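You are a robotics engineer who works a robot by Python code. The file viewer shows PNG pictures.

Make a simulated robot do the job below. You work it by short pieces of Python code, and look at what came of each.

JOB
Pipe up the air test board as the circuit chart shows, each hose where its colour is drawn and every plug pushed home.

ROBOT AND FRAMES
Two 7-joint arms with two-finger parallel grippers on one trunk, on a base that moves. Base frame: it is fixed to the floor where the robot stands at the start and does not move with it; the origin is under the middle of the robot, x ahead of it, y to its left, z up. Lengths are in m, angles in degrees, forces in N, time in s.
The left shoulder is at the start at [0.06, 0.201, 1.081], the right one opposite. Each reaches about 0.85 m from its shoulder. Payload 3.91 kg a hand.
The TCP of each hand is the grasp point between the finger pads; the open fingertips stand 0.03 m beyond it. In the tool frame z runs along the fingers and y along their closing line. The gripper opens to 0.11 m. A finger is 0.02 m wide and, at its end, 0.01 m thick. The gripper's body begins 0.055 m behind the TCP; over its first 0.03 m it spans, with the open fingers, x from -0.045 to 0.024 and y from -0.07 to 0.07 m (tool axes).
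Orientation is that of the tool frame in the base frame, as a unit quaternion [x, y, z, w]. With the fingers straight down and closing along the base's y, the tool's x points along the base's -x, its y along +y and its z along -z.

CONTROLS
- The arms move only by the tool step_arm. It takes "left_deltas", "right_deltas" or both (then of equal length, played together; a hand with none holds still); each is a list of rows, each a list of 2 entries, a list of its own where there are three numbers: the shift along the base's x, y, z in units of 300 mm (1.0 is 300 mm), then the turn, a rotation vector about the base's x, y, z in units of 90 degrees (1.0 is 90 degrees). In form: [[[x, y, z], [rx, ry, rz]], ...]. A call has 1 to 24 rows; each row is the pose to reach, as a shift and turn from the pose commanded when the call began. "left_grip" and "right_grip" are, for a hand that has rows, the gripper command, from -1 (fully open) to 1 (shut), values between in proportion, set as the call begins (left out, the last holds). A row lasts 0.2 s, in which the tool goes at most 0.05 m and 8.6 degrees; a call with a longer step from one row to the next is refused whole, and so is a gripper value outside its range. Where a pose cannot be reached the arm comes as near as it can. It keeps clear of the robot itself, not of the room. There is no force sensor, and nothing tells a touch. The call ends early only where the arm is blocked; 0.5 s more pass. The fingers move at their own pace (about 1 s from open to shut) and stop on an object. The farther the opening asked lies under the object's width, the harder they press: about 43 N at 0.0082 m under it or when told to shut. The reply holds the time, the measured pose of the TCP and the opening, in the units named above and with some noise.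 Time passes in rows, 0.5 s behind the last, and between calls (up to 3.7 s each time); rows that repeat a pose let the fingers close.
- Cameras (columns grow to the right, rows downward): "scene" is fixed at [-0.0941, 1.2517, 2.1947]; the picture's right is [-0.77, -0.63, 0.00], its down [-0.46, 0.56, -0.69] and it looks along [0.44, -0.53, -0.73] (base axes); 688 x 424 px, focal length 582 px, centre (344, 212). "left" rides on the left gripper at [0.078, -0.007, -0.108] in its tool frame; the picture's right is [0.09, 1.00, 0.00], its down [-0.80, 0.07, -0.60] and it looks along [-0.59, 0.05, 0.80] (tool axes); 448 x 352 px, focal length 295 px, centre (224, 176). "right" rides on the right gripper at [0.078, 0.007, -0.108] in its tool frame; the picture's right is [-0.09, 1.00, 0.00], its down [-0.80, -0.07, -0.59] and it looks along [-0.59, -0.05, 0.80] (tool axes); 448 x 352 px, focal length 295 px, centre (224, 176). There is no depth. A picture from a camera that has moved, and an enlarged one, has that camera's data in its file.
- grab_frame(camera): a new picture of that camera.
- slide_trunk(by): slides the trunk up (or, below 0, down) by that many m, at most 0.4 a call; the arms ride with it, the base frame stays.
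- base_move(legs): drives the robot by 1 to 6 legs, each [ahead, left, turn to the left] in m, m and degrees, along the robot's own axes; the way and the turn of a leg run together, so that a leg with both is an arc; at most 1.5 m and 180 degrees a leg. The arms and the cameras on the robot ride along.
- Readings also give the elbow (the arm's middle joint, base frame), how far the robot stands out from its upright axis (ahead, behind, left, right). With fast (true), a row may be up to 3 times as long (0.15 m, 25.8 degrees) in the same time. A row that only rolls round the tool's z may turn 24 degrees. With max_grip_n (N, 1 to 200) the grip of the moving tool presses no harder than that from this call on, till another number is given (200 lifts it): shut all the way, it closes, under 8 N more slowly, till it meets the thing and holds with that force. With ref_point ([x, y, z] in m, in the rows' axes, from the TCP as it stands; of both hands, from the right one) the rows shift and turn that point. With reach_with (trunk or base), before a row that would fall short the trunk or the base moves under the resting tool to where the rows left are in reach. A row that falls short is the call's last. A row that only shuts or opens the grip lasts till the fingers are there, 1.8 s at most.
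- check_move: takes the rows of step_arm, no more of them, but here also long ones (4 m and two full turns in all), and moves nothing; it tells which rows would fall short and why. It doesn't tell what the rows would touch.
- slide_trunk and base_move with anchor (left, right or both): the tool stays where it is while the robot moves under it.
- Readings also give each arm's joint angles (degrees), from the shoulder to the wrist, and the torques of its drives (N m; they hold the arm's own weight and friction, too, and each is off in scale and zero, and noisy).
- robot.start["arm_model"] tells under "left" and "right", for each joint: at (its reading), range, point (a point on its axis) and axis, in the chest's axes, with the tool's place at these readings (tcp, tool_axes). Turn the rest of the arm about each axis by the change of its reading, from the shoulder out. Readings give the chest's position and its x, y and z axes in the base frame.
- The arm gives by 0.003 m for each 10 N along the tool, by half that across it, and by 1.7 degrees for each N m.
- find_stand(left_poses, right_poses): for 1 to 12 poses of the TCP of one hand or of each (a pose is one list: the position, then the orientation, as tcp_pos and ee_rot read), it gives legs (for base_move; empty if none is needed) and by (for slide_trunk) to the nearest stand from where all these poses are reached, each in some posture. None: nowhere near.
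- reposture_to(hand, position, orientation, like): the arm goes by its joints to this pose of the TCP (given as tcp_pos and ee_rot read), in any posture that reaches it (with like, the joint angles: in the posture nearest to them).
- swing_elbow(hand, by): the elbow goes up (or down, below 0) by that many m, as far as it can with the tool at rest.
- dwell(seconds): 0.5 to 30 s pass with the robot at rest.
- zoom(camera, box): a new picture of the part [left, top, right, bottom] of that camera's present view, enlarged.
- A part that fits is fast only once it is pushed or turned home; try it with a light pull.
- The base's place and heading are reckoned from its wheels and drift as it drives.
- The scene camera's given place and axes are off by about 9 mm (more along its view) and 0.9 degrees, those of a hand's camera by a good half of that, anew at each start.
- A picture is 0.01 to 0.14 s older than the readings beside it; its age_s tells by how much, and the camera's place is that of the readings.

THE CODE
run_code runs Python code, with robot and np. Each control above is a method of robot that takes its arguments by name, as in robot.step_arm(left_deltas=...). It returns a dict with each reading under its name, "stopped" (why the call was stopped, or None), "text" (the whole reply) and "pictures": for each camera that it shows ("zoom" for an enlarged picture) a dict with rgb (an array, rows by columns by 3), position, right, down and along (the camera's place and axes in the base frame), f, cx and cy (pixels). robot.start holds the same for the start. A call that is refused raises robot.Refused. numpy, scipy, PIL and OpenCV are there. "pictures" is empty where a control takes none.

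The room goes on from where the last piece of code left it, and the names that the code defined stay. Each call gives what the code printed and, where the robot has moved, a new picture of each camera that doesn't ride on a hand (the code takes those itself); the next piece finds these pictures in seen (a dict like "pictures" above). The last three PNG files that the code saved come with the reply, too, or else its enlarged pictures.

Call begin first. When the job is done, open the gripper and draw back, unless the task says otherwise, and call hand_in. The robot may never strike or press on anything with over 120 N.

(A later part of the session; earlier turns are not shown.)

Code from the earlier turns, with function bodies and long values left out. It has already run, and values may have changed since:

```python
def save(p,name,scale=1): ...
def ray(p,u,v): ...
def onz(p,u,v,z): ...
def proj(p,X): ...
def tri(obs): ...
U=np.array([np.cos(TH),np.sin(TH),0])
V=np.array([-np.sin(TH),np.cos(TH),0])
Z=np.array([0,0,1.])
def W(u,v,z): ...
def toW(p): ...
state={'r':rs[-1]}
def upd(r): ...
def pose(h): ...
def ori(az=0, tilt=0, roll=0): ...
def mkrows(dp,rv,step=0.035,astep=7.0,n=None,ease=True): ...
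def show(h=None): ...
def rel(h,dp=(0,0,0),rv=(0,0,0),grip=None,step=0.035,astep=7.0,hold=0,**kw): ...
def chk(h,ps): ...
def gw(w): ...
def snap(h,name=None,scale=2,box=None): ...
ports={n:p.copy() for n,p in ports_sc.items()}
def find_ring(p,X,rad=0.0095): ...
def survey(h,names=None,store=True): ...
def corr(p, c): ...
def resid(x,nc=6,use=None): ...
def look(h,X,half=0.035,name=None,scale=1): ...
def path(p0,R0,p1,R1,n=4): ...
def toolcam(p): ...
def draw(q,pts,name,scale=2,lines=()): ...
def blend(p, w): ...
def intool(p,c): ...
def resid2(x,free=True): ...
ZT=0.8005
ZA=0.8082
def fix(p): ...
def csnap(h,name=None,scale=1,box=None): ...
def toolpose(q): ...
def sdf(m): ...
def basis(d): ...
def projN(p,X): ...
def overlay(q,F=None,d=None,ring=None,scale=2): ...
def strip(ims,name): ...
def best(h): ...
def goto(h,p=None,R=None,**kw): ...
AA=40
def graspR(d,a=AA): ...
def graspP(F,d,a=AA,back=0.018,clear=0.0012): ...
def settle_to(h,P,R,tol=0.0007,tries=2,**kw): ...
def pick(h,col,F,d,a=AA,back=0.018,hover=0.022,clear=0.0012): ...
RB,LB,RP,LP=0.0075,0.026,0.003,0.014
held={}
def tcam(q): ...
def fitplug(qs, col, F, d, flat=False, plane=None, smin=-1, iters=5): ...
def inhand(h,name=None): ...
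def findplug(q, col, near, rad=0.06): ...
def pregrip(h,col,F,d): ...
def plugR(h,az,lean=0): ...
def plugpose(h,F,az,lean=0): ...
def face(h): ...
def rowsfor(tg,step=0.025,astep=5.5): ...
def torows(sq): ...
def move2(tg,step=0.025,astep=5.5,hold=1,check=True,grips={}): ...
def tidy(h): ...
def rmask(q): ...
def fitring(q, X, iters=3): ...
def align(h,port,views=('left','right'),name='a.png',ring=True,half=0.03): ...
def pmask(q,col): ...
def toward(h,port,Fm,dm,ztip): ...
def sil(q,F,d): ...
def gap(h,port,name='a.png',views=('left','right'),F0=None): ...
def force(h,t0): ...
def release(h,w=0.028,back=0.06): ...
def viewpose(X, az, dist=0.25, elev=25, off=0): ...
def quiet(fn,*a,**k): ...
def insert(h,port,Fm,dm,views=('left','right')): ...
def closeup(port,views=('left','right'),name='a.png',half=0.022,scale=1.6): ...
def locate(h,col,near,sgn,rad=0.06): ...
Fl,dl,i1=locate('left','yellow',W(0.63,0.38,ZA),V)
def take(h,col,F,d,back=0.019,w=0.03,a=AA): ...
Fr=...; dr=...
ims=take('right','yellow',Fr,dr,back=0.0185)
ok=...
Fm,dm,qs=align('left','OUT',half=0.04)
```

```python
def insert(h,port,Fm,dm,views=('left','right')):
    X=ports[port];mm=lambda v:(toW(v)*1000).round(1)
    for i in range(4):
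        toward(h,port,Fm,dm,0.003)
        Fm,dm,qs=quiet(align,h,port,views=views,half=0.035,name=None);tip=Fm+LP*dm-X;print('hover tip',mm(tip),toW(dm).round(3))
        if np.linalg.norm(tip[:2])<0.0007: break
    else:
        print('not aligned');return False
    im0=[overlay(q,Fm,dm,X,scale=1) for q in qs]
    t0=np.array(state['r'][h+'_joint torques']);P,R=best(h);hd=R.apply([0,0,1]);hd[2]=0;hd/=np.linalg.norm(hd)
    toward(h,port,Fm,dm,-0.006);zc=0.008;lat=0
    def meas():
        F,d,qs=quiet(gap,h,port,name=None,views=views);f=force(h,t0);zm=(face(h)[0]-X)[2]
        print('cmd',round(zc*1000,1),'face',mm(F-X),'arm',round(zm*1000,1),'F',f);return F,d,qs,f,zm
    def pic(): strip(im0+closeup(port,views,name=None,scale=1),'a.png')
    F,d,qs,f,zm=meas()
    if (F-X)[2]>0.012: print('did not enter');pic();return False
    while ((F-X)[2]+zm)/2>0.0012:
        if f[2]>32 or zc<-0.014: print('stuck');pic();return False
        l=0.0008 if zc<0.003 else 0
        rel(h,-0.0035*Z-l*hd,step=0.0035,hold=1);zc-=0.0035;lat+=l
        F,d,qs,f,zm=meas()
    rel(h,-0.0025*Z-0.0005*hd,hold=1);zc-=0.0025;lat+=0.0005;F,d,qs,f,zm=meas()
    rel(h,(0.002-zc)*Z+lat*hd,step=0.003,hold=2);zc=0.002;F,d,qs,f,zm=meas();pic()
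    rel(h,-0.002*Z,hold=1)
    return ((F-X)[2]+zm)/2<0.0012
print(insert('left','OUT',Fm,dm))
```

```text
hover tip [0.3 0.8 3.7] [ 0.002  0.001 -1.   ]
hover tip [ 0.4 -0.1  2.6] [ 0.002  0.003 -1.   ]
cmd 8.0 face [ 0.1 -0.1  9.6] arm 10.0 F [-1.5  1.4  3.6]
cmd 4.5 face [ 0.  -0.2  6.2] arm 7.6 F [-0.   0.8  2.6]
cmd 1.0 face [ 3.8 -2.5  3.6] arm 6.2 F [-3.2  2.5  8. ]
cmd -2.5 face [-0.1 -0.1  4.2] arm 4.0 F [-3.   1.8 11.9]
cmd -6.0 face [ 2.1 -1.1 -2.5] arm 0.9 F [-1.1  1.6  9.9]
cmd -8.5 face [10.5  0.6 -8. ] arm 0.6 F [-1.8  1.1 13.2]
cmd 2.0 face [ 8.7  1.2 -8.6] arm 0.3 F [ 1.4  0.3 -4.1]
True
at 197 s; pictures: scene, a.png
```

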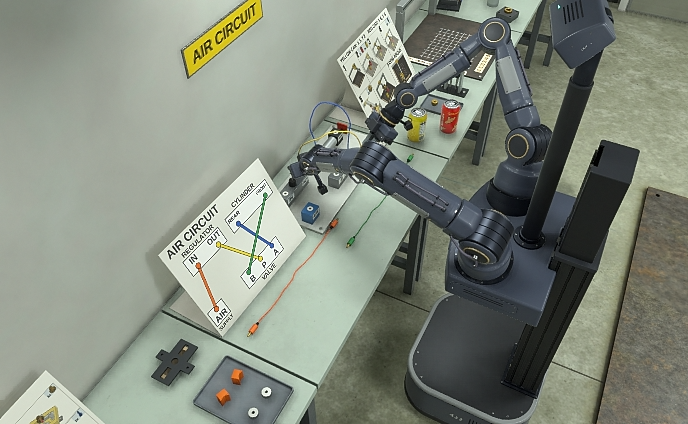

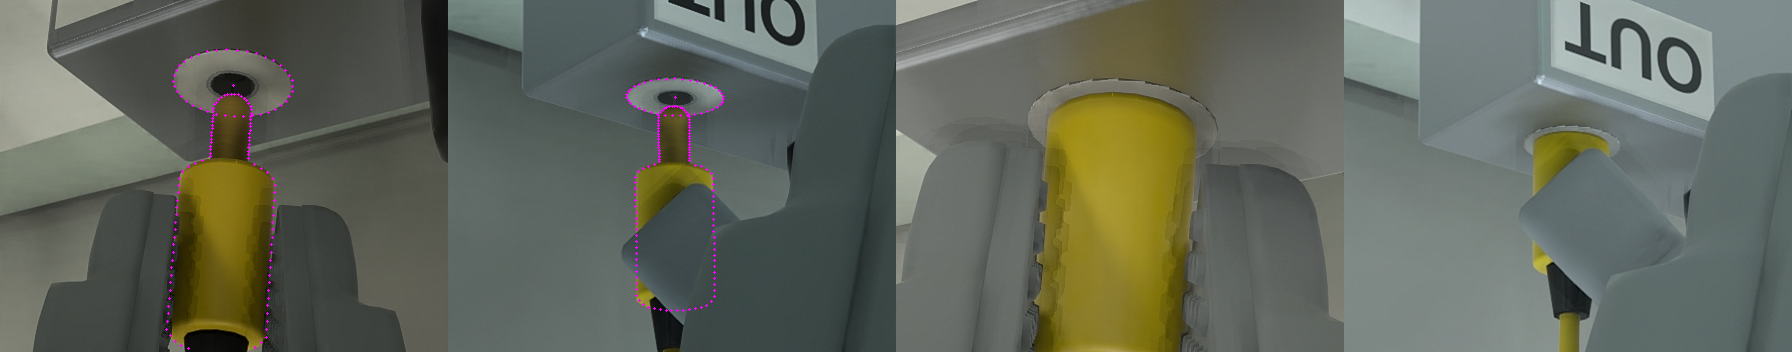

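```python
release('left');closeup('OUT',name='c.png',scale=1.2)
P,R=viewpose(ports['P']+0.012*Z,-78,0.35,25);print(toW(P),toW(R.apply([0,0,1])))
ok=move2({'left':(P,R)},grips={'left':gw(0.07)})
if ok: ok=move2({'right':plugpose('right',ports['P']+0.06*Z-0.03*U,-3,0)})
if ok: ok=move2({'right':plugpose('right',ports['P']+0.028*Z,-3,0)},step=0.012)
show()
csnap('scene','b.png',2,box=[270,80,440,250])
Fm,dm,qs=align('right','P',half=0.04)
```

```text
[0.82555678 0.12778578 0.99646237] [ 0.14880089 -0.70005313 -0.69841529]
left W [0.8258 0.1288 0.9959] z [ 0.153 -0.701 -0.696] x [-0.144  0.681 -0.718] w 0.0698 q [28.2, 52.1, 45.0, 80.2, -12.4, 47.8, -71.9] elb [0.54 0.42 1.24]
right W [ 0.8439 -0.0533  0.9214] z [ 0.639 -0.03  -0.769] x [-0.767  0.047 -0.64 ] w 0.0133 q [-44.2, 58.4, -41.4, 97.6, -6.6, 1.2, 31.5] elb [ 0.51 -0.04  1.32]
left ring shift [ 0.58 -0.08] 1.0 0.03
right ring shift [-0.04 -0.94] 1.0 0.06
face-port [ 0.12 -0.81 29.01] tip-port [ 0.15 -0.84 15.01] dir [ 0.002 -0.002 -1.   ] fit 0.67 | model face [ 0.37 -0.8  28.14] [ 0.     0.007 -1.   ]
at 208 s; pictures: scene, c.png, b.png, a.png
```

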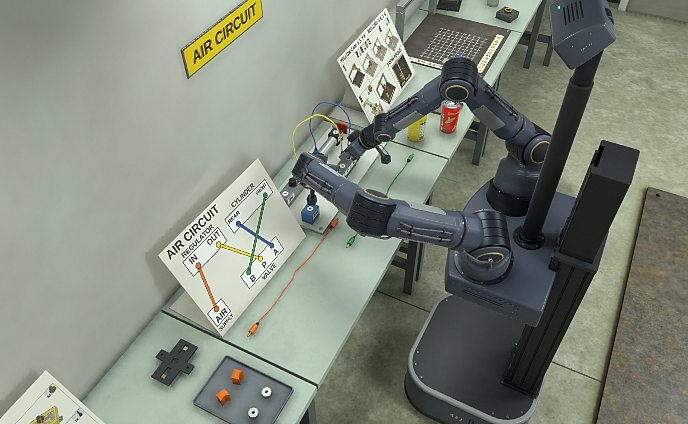

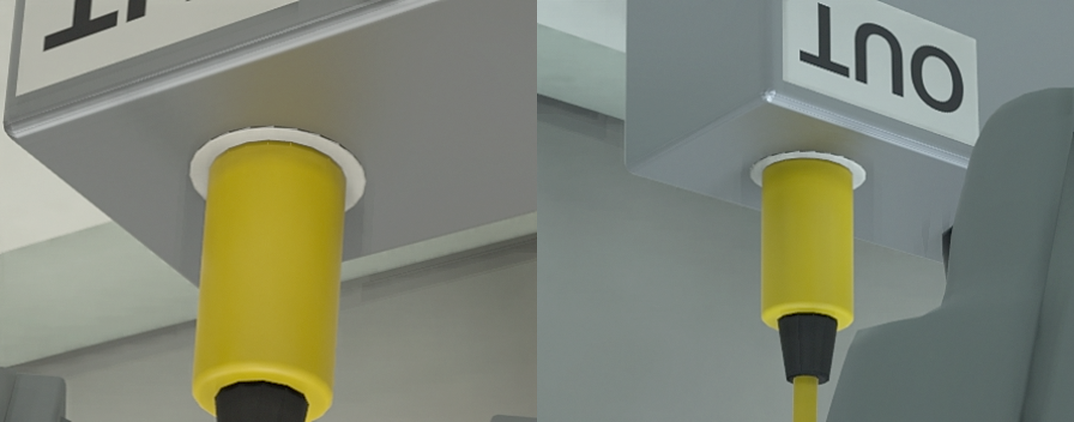

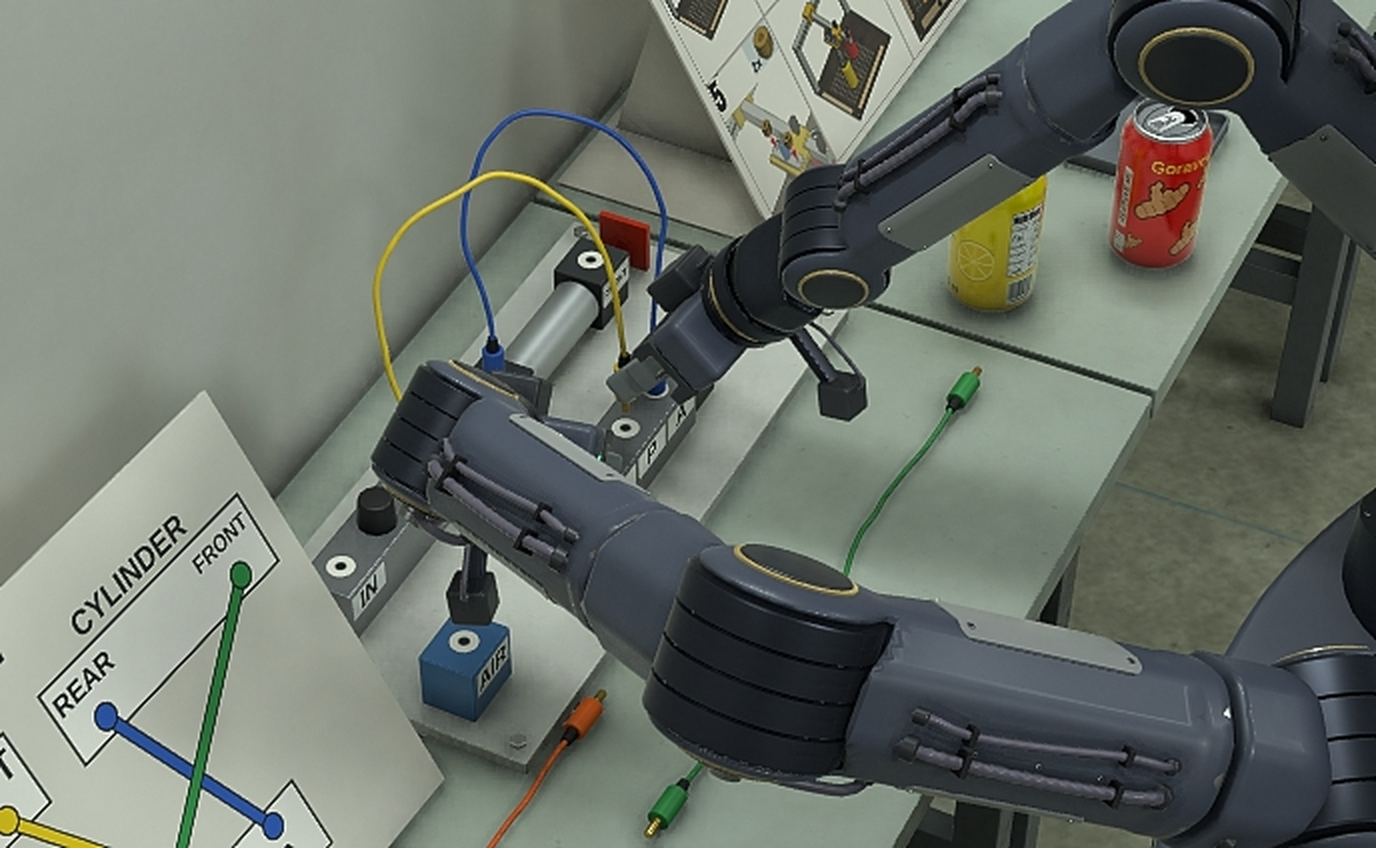

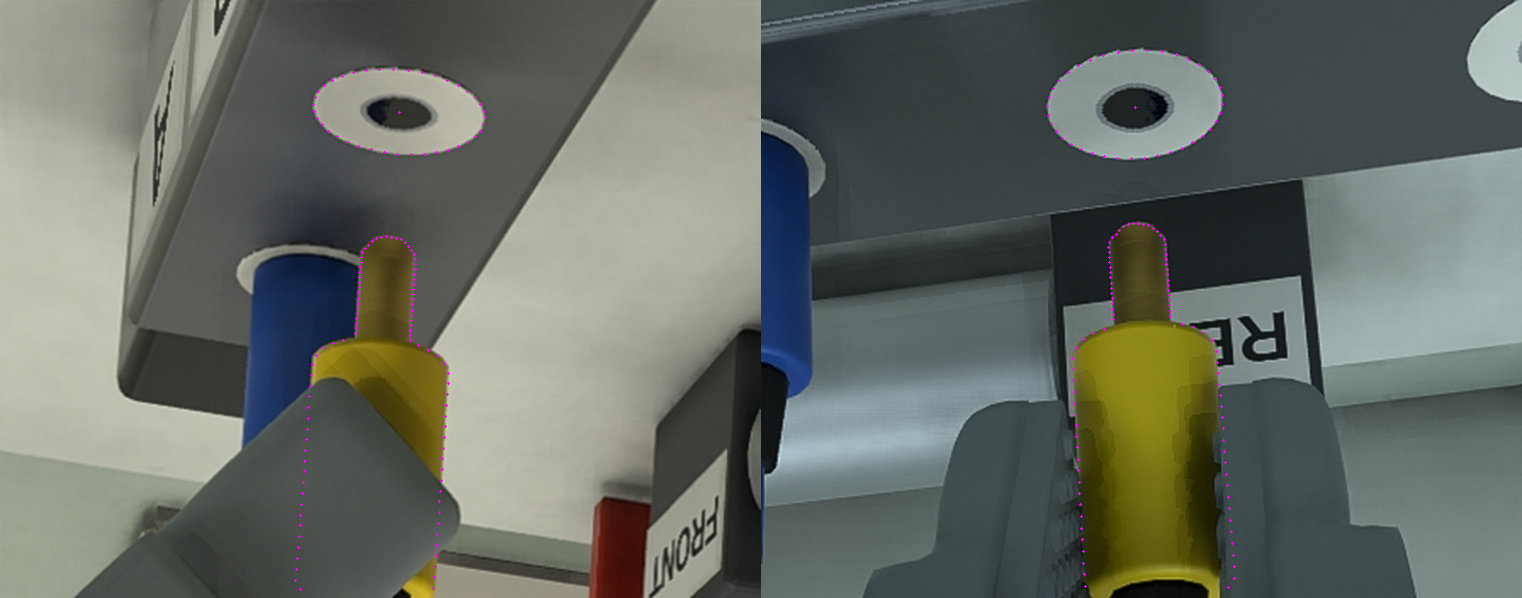

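```python
def insert(h,port,Fm,dm,views=('left','right')):
    X=ports[port];mm=lambda v:(toW(v)*1000).round(1);offs=[(Fm-face(h)[0])[2]]
    for i in range(4):
        toward(h,port,Fm,dm,0.003)
        Fm,dm,qs=quiet(align,h,port,views=views,half=0.035,name=None);tip=Fm+LP*dm-X;print('hover tip',mm(tip),toW(dm).round(3))
        offs.append((Fm-face(h)[0])[2])
        if np.linalg.norm(tip[:2])<0.0007: break
    else:
        print('not aligned');return False
    off=float(np.clip(np.mean(offs),-0.0012,0.0012))
    im0=[overlay(q,Fm,dm,X,scale=1) for q in qs]
    t0=np.array(state['r'][h+'_joint torques']);P,R=best(h);hd=R.apply([0,0,1]);hd[2]=0;hd/=np.linalg.norm(hd)
    toward(h,port,Fm,dm,-0.006);zc=0.008;lat=0
    def meas():
        f=force(h,t0);zm=(face(h)[0]-X)[2]+off
        print('cmd',round(zc*1000,1),'arm',round(zm*1000,1),'F',f);return f,zm
    def pic(): strip(im0+closeup(port,views,name=None,scale=1),'a.png')
    f,zm=meas()
    if zm>0.012: print('did not enter');pic();return False
    while zm>0.0018 or zc>-0.005:
        if f[2]>32 or zc<-0.014: print('stuck');pic();return False
        l=0.0008 if zc<0.003 else 0
        rel(h,-0.0035*Z-l*hd,step=0.0035,hold=1);zc-=0.0035;lat+=l
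        f,zm=meas()
    rel(h,-0.0025*Z-0.0005*hd,hold=1);zc-=0.0025;lat+=0.0005;f,zm=meas()
    rel(h,(0.002-zc)*Z+lat*hd,step=0.003,hold=2);zc=0.002;f,zm=meas();pic()
    rel(h,-0.002*Z,hold=1)
    return zm<0.0018
print(insert('right','P',Fm,dm))
```

```text
hover tip [0.7 0.2 2.7] [ 0.002 -0.003 -1.   ]
hover tip [-0.2  0.   2.9] [ 0.001 -0.002 -1.   ]
cmd 8.0 arm 9.2 F [ 2.9 -0.5  2.3]
cmd 4.5 arm 6.0 F [ 2.5 -0.3  2.8]
cmd 1.0 arm 5.8 F [ 1.  -0.7  8.2]
cmd -2.5 arm 4.3 F [ 2.2 -1.4 11.7]
cmd -6.0 arm 1.2 F [ 2.6 -2.2 10.5]
cmd -8.5 arm 1.1 F [ 3.9 -2.7 15.2]
cmd 2.0 arm 0.8 F [ 5.2  0.9 -3.8]
True
at 216 s; pictures: scene, a.png
```

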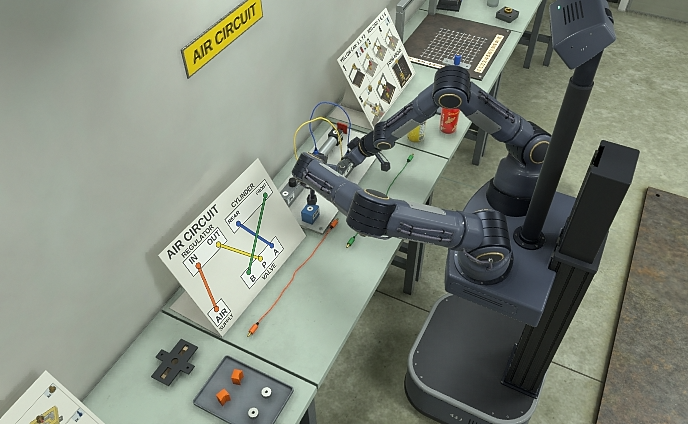

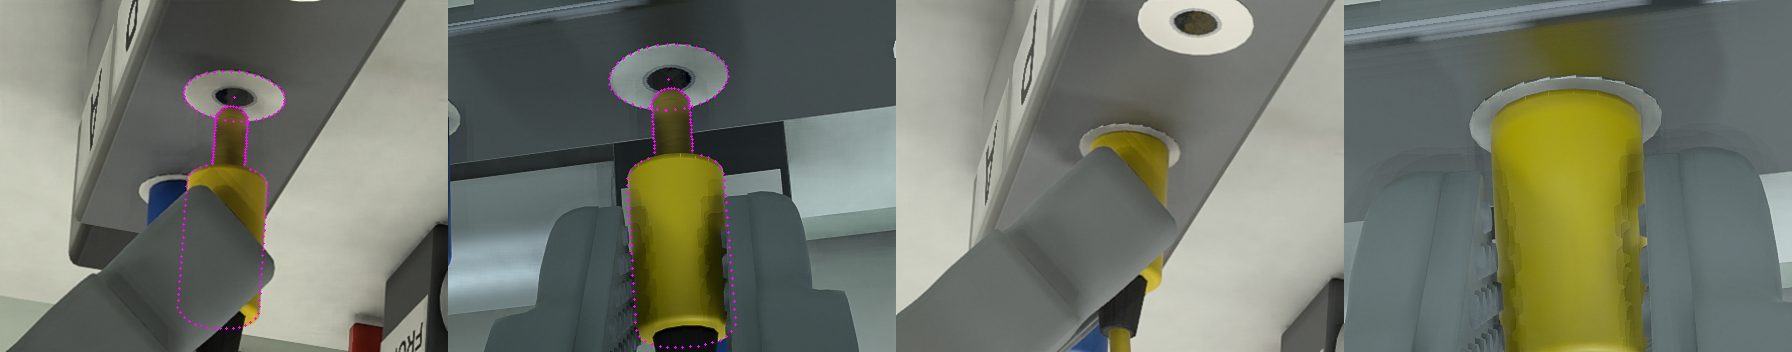

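```python
release('right',w=0.026);closeup('P',name='c.png',scale=1.2)
ok=move2({'left':(W(0.72,0.20,0.99),ori(-85,0)),'right':(W(0.74,-0.14,0.98),ori(30,15))},grips={'left':gw(0.034),'right':gw(0.034)})
ok=move2({'left':(W(0.70,0.20,0.93),ori(-90,-30)),'right':(W(0.76,-0.22,1.0),ori(10,10))});show()
qq=csnap('right','a.png',2);qs_=csnap('scene','b.png',2,box=[290,0,460,170])
```

```text
left W [0.7011 0.2018 0.9294] z [-0.002  0.503 -0.865] x [-0.002  0.865  0.503] w 0.034 q [-8.9, 46.7, 13.4, 99.1, -59.6, 73.8, -31.2] elb [0.54 0.28 1.31]
right W [ 0.7601 -0.2206  0.9999] z [ 0.178  0.025 -0.984] x [-0.969 -0.17  -0.179] w 0.0344 q [-8.2, 28.4, -13.0, 94.2, -15.8, 47.5, -4.9] elb [ 0.46 -0.25  1.37]
at 225 s; pictures: scene, c.png, a.png, b.png
```

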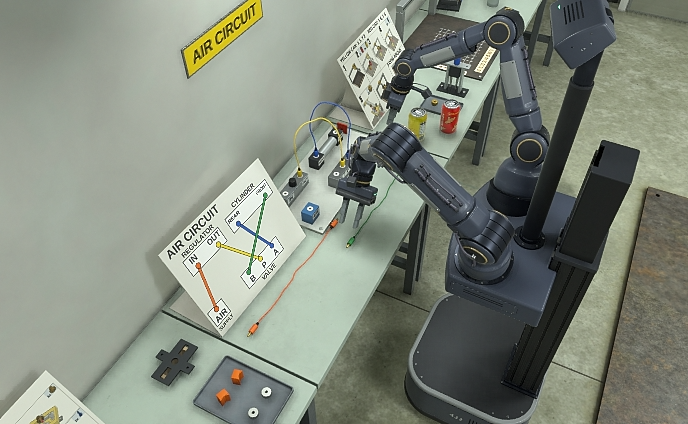

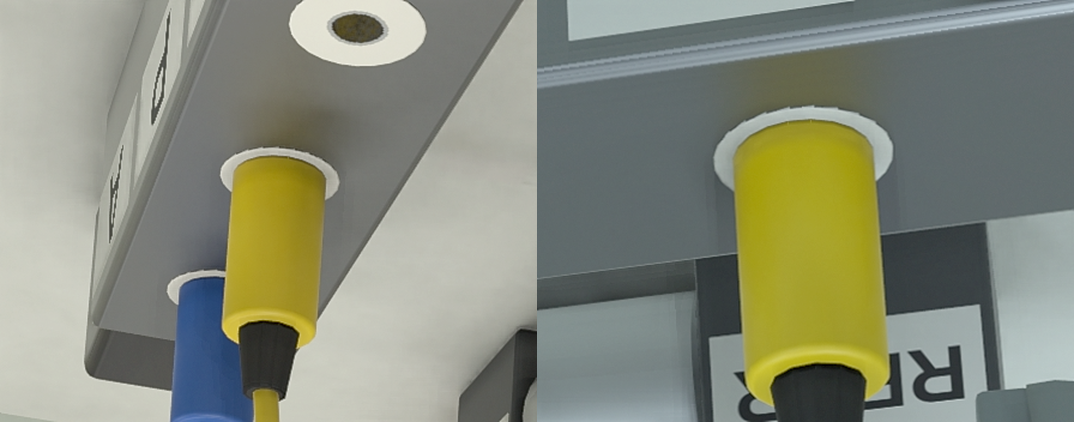

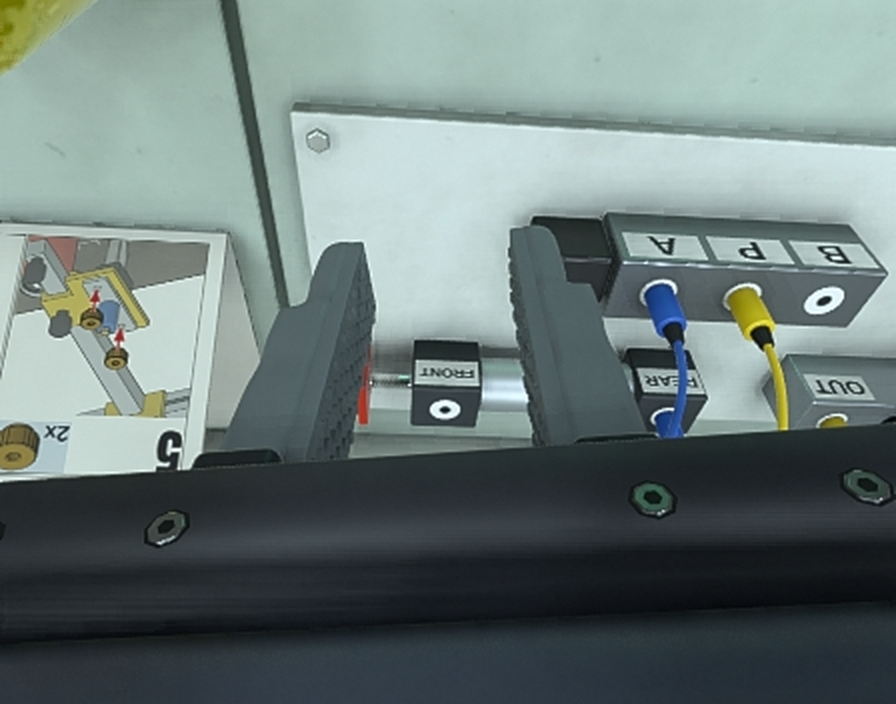

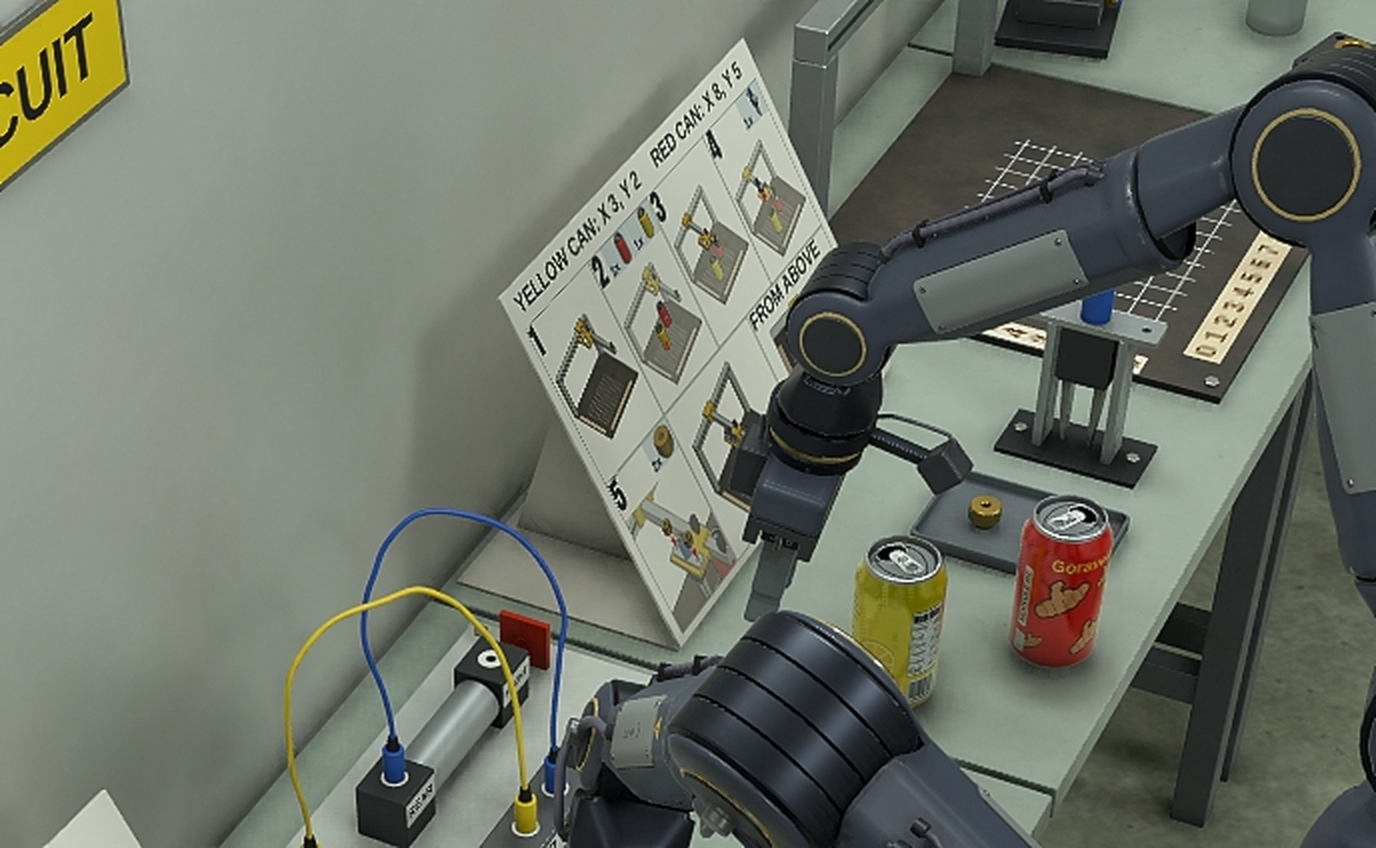

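```python
print('sign corner',toW(onz(qq,228/2,232/2,ZT)).round(3),toW(onz(qq,2/2,222/2,ZT)).round(3),'scene',toW(onz(qs_,680/2,648/2,ZT)).round(3),[toW(onz(qs_,499/2,298/2,z)).round(3) for z in (1.04,1.07,1.1)])
ok=move2({'right':(W(0.70,-0.23,0.97),ori(88,-15))})
Fl,dl,i1=locate('left','green',W(0.70,0.20,ZA),V)
Fr,dr,i2=locate('right','green',W(0.69,-0.245,ZA),-V)
strip([i1,i2],'b.png')
P,R=graspP(Fl,dl)
for y in (-0.07,0.07): print('body corners',[toW(P+R.apply([x,y,z])).round(3) for x,z in [(-0.045,-0.055),(0.024,-0.055),(0,-0.205)]])
P,R=graspP(Fr,dr)
for y in (-0.07,0.07): print('body corners',[toW(P+R.apply([x,y,z])).round(3) for x,z in [(-0.045,-0.055),(0.024,-0.055),(0,-0.205)]])
show()
```

```text
sign corner [ 0.884 -0.336  0.8  ] [ 0.886 -0.463  0.8  ] scene [ 0.874 -0.363  0.8  ] [array([ 1.044, -0.392,  1.04 ]), array([ 1.021, -0.35 ,  1.07 ]), array([ 0.998, -0.307,  1.1  ])]
green [0.7024 0.2108 0.8082] [0.021 1.    0.   ] 0.99
green [ 0.693  -0.2592  0.8082] [-0.016 -1.    -0.   ] 0.96
body corners [array([0.63 , 0.107, 0.829]), array([0.631, 0.151, 0.882]), array([0.628, 0.021, 0.96 ])]
body corners [array([0.77 , 0.104, 0.829]), array([0.771, 0.148, 0.882]), array([0.768, 0.018, 0.96 ])]
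body corners [array([ 0.765, -0.155,  0.829]), array([ 0.764, -0.199,  0.882]), array([ 0.766, -0.069,  0.96 ])]
body corners [array([ 0.625, -0.153,  0.829]), array([ 0.624, -0.197,  0.882]), array([ 0.626, -0.067,  0.96 ])]
left W [0.7011 0.2019 0.9295] z [-0.002  0.503 -0.865] x [-0.002  0.865  0.503] w 0.034 q [-8.9, 46.7, 13.5, 99.0, -59.6, 73.8, -31.3] elb [0.54 0.28 1.31]
right W [ 0.7003 -0.2312  0.9705] z [-0.013 -0.262 -0.965] x [-0.034 -0.964  0.263] w 0.0344 q [-6.8, 30.0, -4.3, 101.5, -39.7, 58.6, -60.5] elb [ 0.47 -0.25  1.36]
at 228 s; pictures: scene, b.png
```

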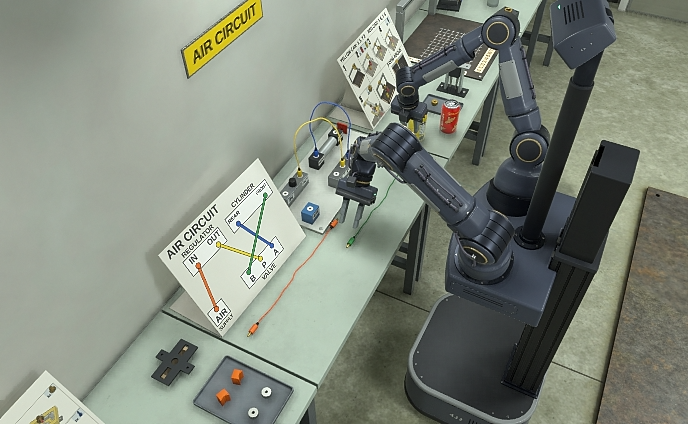

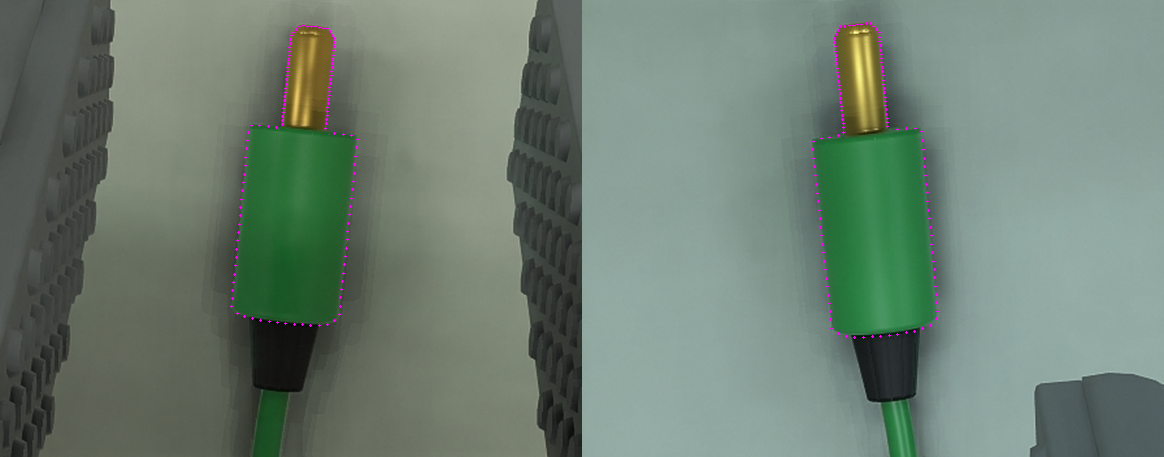

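```python
ims=take('left','green',Fl,dl,back=0.0185)
if held['left']:
    ok=move2({'left':plugpose('left',W(0.702,0.185,0.855),-91,40)})
    Fr,dr,i2=locate('right','green',Fr,-V)
    P,R=graspP(Fr,dr);print(toW(P))
    if np.linalg.norm(toW(Fr)[:2]-[0.693,-0.255])<0.03:
        ims+=take('right','green',Fr,dr,back=0.0185)
strip([i.resize((448,352)) for i in ims],'a.png');show()
```

```text
refit [0.7032 0.2112 0.8082] [0.022 1.    0.   ] 0.87
err [ 1.  -0.7 -1.6] [0.31 0.02 0.18]
in tool [ 0.0077 -0.0009  0.0385] [0.639 0.    0.77 ] 0.7
left W [0.7036 0.1736 0.8575] z [ 0.018  0.764 -0.644] x [0.011 0.644 0.765] w 0.0136 q [-19.3, 67.7, 5.5, 89.4, -66.0, 83.4, -19.9] elb [0.6  0.18 1.24]
in hand [ 0.0077 -0.0001  0.0385] [0.639 0.008 0.77 ] ang 39.7 0.75
green [ 0.6928 -0.255   0.8082] [-0.019 -1.    -0.   ] 1.0
[ 0.69350729 -0.22065093  0.82845124]
refit [ 0.6933 -0.2543  0.8082] [-0.019 -1.     0.   ] 0.8
err [ 0.4 -0.8 -1. ] [0.16 0.1  0.26]
in tool [0.0077 0.0011 0.039 ] [0.645 0.006 0.764] 0.78
right W [ 0.6946 -0.2156  0.8593] z [-0.01  -0.766 -0.643] x [-0.004 -0.643  0.766] w 0.0135 q [-23.0, 61.5, -16.4, 99.4, -61.4, 64.2, -25.7] elb [ 0.57 -0.11  1.27]
in hand [ 0.0082 -0.      0.0396] [ 0.645 -0.     0.764] ang 40.2 0.74
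left W [0.7014 0.1767 0.8931] z [-0.    0.01 -1.  ] x [0.018 1.    0.01 ] w 0.0136 q [9.8, 44.4, 25.0, 103.1, -50.8, 52.0, -43.7] elb [0.53 0.35 1.29]
right W [ 0.6946 -0.2156  0.8593] z [-0.01  -0.766 -0.643] x [-0.004 -0.643  0.766] w 0.0135 q [-23.0, 61.5, -16.4, 99.4, -61.4, 64.2, -25.7] elb [ 0.57 -0.11  1.27]
at 246 s; pictures: scene, a.png
```

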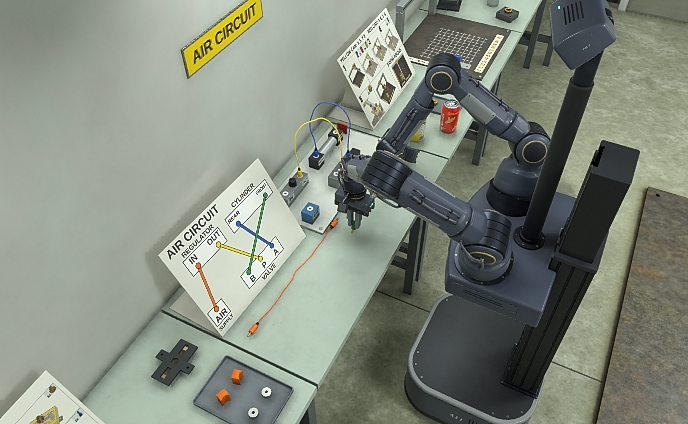

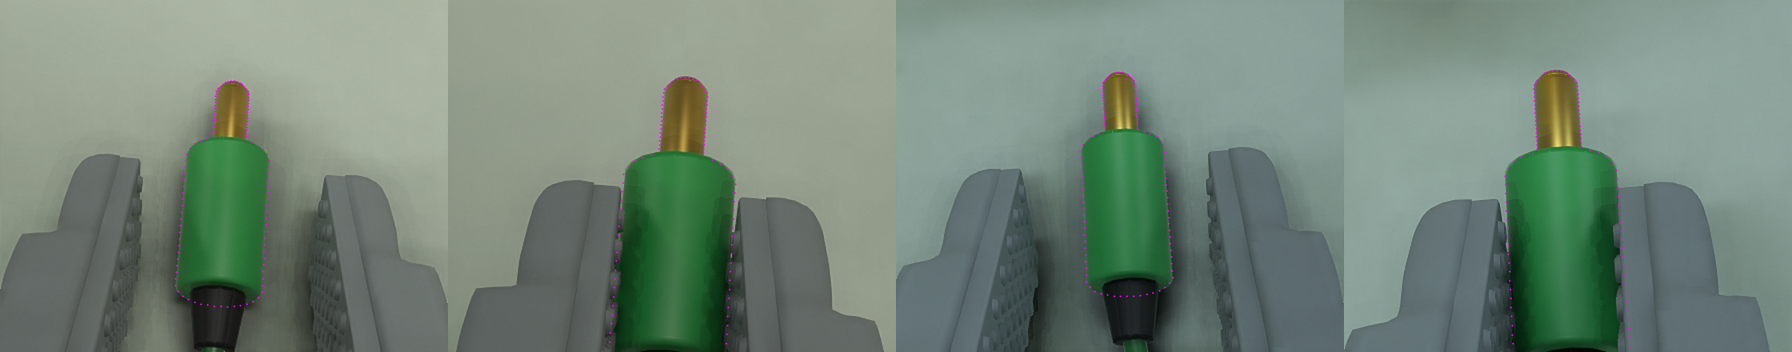

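```python
ok=move2({'right':plugpose('right',W(0.70,-0.21,0.91),85,40),'left':plugpose('left',W(0.70,0.14,0.89),-85,40)})
if ok: ok=move2({'right':plugpose('right',W(0.76,-0.20,0.95),25,0),'left':plugpose('left',W(0.75,0.04,0.95),-55,0)})
if ok: ok=move2({'right':plugpose('right',W(0.87,-0.205,0.96),20,0),'left':plugpose('left',W(0.80,0.0,0.96),-55,0)})
show();csnap('scene','b.png',2,box=[270,60,440,230]);csnap('left','a.png',2);
```

```text
left W [0.788  0.0152 0.9934] z [ 0.369 -0.527 -0.766] x [-0.436  0.63  -0.643] w 0.0136 q [3.6, 43.7, 29.4, 97.1, -36.0, 21.0, -13.7] elb [0.53 0.33 1.31]
right W [ 0.8527 -0.2129  0.9942] z [ 0.603  0.222 -0.766] x [-0.717 -0.27  -0.643] w 0.0136 q [7.5, 32.5, -0.1, 94.4, 5.3, 15.8, -39.4] elb [ 0.48 -0.29  1.34]
at 255 s; pictures: scene, b.png, a.png
```

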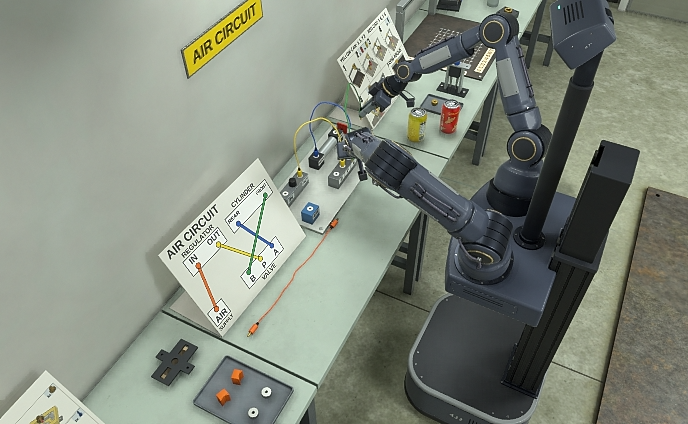

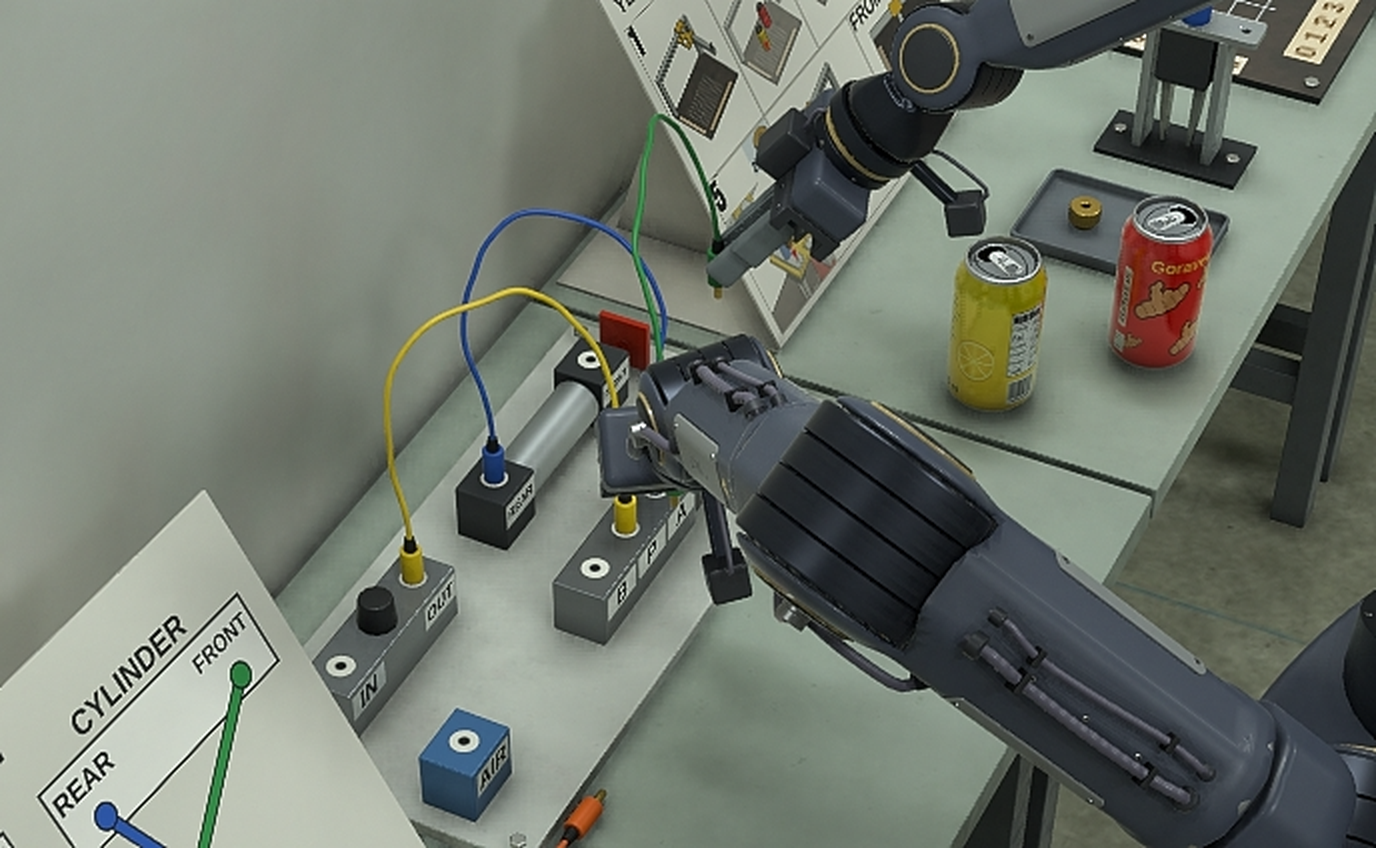

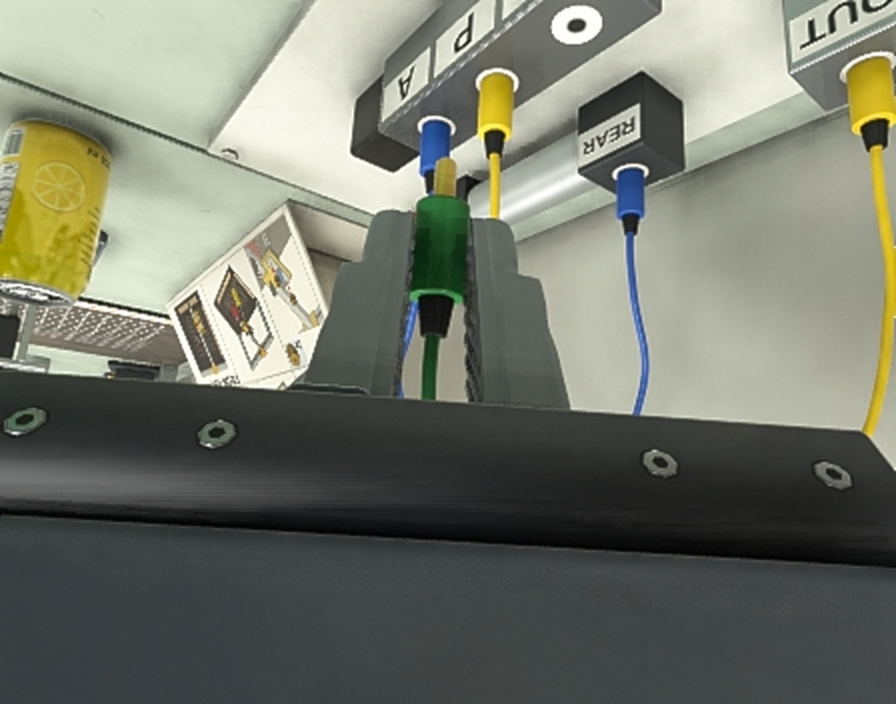

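```python
ok=move2({'right':plugpose('right',ports['FRONT']+0.075*Z,20,0),'left':plugpose('left',W(0.795,-0.01,0.95),-76,0)})
if ok: ok=move2({'right':plugpose('right',ports['FRONT']+0.028*Z,20,0)},step=0.012)
show();csnap('scene','b.png',2,box=[270,60,440,230])
Fm,dm,qs=align('right','FRONT',half=0.04)
```

```text
left W [0.7918 0.0095 0.9851] z [ 0.156 -0.618 -0.77 ] x [-0.189  0.747 -0.637] w 0.0136 q [14.6, 54.6, 45.9, 87.5, -33.3, 38.0, -41.0] elb [0.57 0.36 1.24]
right W [ 0.9549 -0.2067  0.9204] z [ 0.609  0.221 -0.762] x [-0.716 -0.26  -0.648] w 0.0136 q [8.7, 54.0, 0.7, 69.5, 4.8, 18.8, -39.3] elb [ 0.57 -0.28  1.25]
left ring shift [0.95 0.52] 1.0 0.27
right ring shift [ 0.15 -1.16] 1.0 0.13
face-port [ 1.91  1.77 29.22] tip-port [ 1.93  1.77 15.22] dir [ 0.002 -0.    -1.   ] fit 0.68 | model face [ 0.92  1.75 28.51] [ 0.003  0.002 -1.   ]
at 258 s; pictures: scene, b.png, a.png
```

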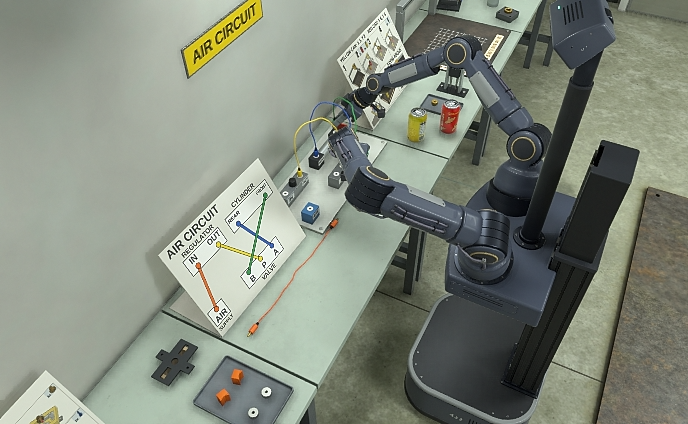

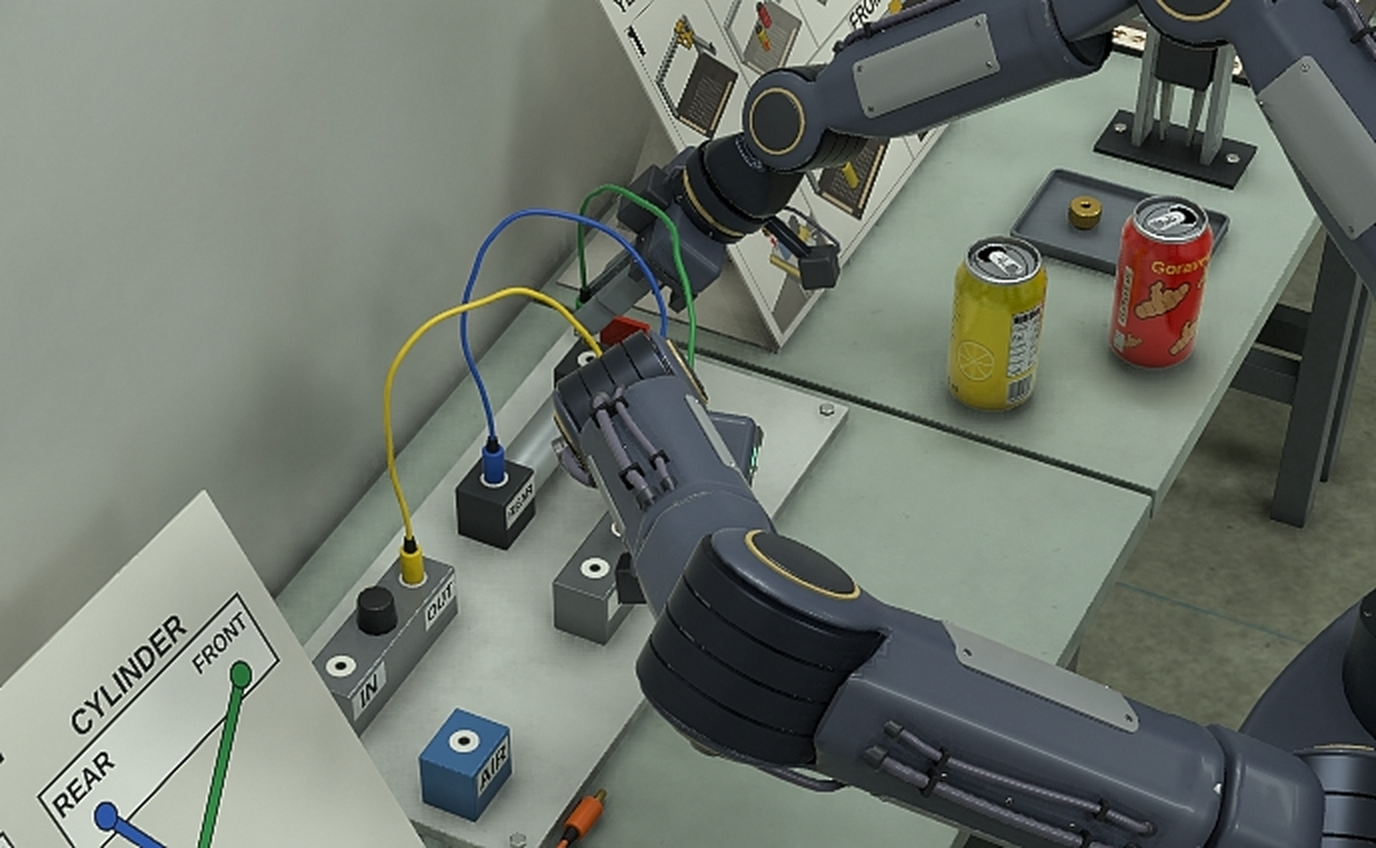

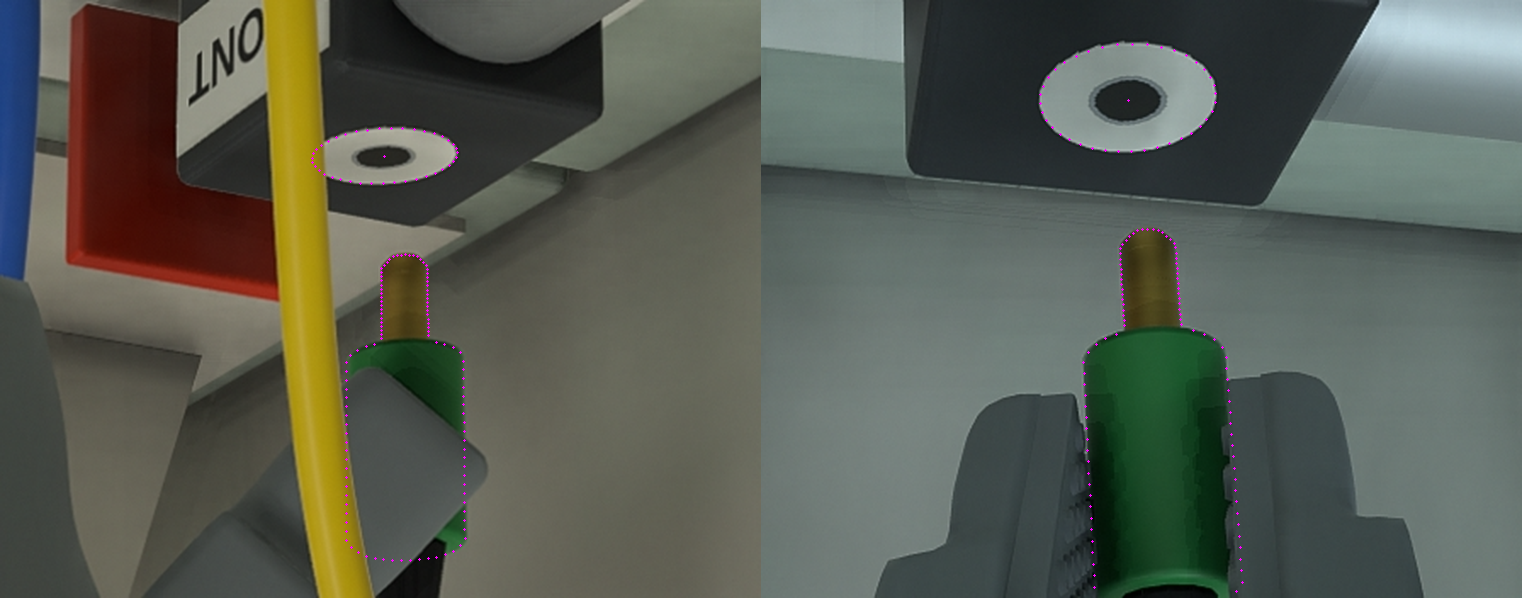

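```python
rel('left',W(0.008,0.003,0),hold=1)
Fm,dm,qs=align('right','FRONT',half=0.04,name=None)
print(insert('right','FRONT',Fm,dm))
```

```text
left ring shift [-0.54 -0.1 ] 1.0 0.05
right ring shift [ 0.07 -1.13] 1.0 0.12
face-port [ 1.83  1.74 29.1 ] tip-port [ 1.97  1.75 15.1 ] dir [ 0.01   0.001 -1.   ] fit 0.68 | model face [ 0.9   1.65 28.41] [ 0.003  0.002 -1.   ]
hover tip [0.7 0.6 3.6] [ 0.005  0.004 -1.   ]
hover tip [-0.3 -0.4  2.4] [ 0.007  0.002 -1.   ]
cmd 8.0 arm 8.9 F [ 0.2 -0.6  4.5]
cmd 4.5 arm 6.2 F [0.1 0.9 5.2]
cmd 1.0 arm 5.2 F [-1.3  0.2  8.5]
cmd -2.5 arm 4.6 F [-2.2 -0.1 11.5]
cmd -6.0 arm -0.2 F [0.1 0.4 9.6]
cmd -8.5 arm -0.3 F [ 2.3  0.6 11.5]
cmd 2.0 arm -0.3 F [ 1.2 -0.9 -3.6]
True
at 267 s; pictures: scene, a.png
```

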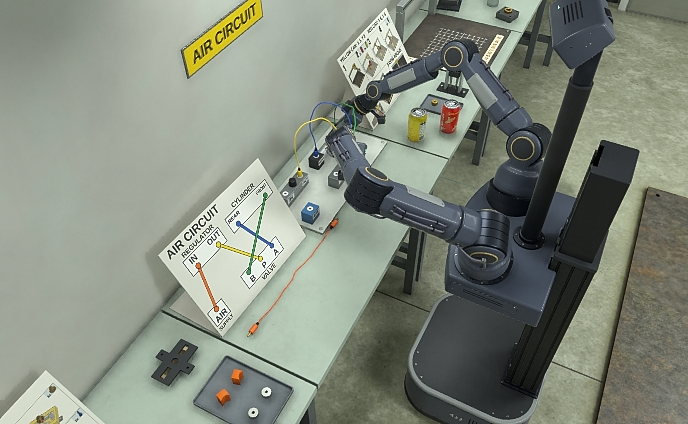

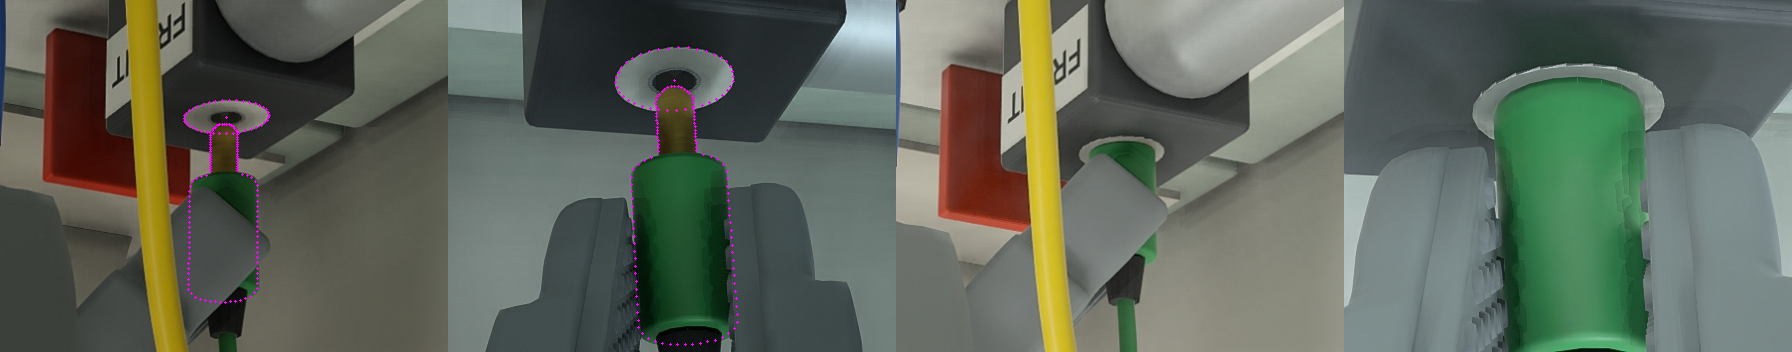

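```python
rel('right',grip=gw(0.027),hold=3)
hd=W(np.cos(np.radians(20)),np.sin(np.radians(20)),0)
rel('right',-0.03*hd+0.008*Z,step=0.008);closeup('FRONT',name='c.png',scale=1.2)
rel('right',W(-0.09,-0.02,0.05),step=0.02);held['right']=None
P,R=viewpose(ports['B']+0.012*Z,48,0.31,27);print(toW(P),toW(R.apply([0,0,1])))
ok=move2({'right':(W(0.76,-0.20,0.99),ori(35,38))})
if ok: ok=move2({'right':(P,R),'left':plugpose('left',W(0.82,0.005,0.93),-40,0)},grips={'right':gw(0.07)})
if ok: ok=move2({'left':plugpose('left',ports['B']+0.05*Z,-40,0)},step=0.015)
if ok: ok=move2({'left':plugpose('left',ports['B']+0.028*Z,-40,0)},step=0.012)
show()
csnap('scene','b.png',2,box=[270,60,440,230])
Fm,dm,qs=align('left','B',half=0.04)
```

```text
[ 0.766169   -0.11575004  0.98468395] [ 0.46229057  0.51342569 -0.72296715]
left W [0.8483 0.0028 0.9169] z [ 0.489 -0.406 -0.772] x [-0.586  0.502 -0.636] w 0.0136 q [-12.9, 54.9, 6.0, 87.8, -39.2, 9.0, 6.5] elb [0.57 0.24 1.28]
right W [ 0.7669 -0.1173  0.9848] z [ 0.456  0.52  -0.723] x [-0.485 -0.536 -0.691] w 0.0701 q [27.1, 31.3, 28.8, 108.8, 6.4, 16.4, -64.5] elb [ 0.45 -0.34  1.32]
left ring shift [ 0.61 -0.17] 1.0 0.04
right ring shift [0.05 0.63] 1.0 0.04
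face-port [-0.64 -1.55 26.49] tip-port [-0.56 -1.16 12.5 ] dir [ 0.005  0.028 -1.   ] fit 0.62 | model face [-0.55 -0.92 26.57] [ 0.003  0.008 -1.   ]
at 277 s; pictures: scene, c.png, b.png, a.png
```

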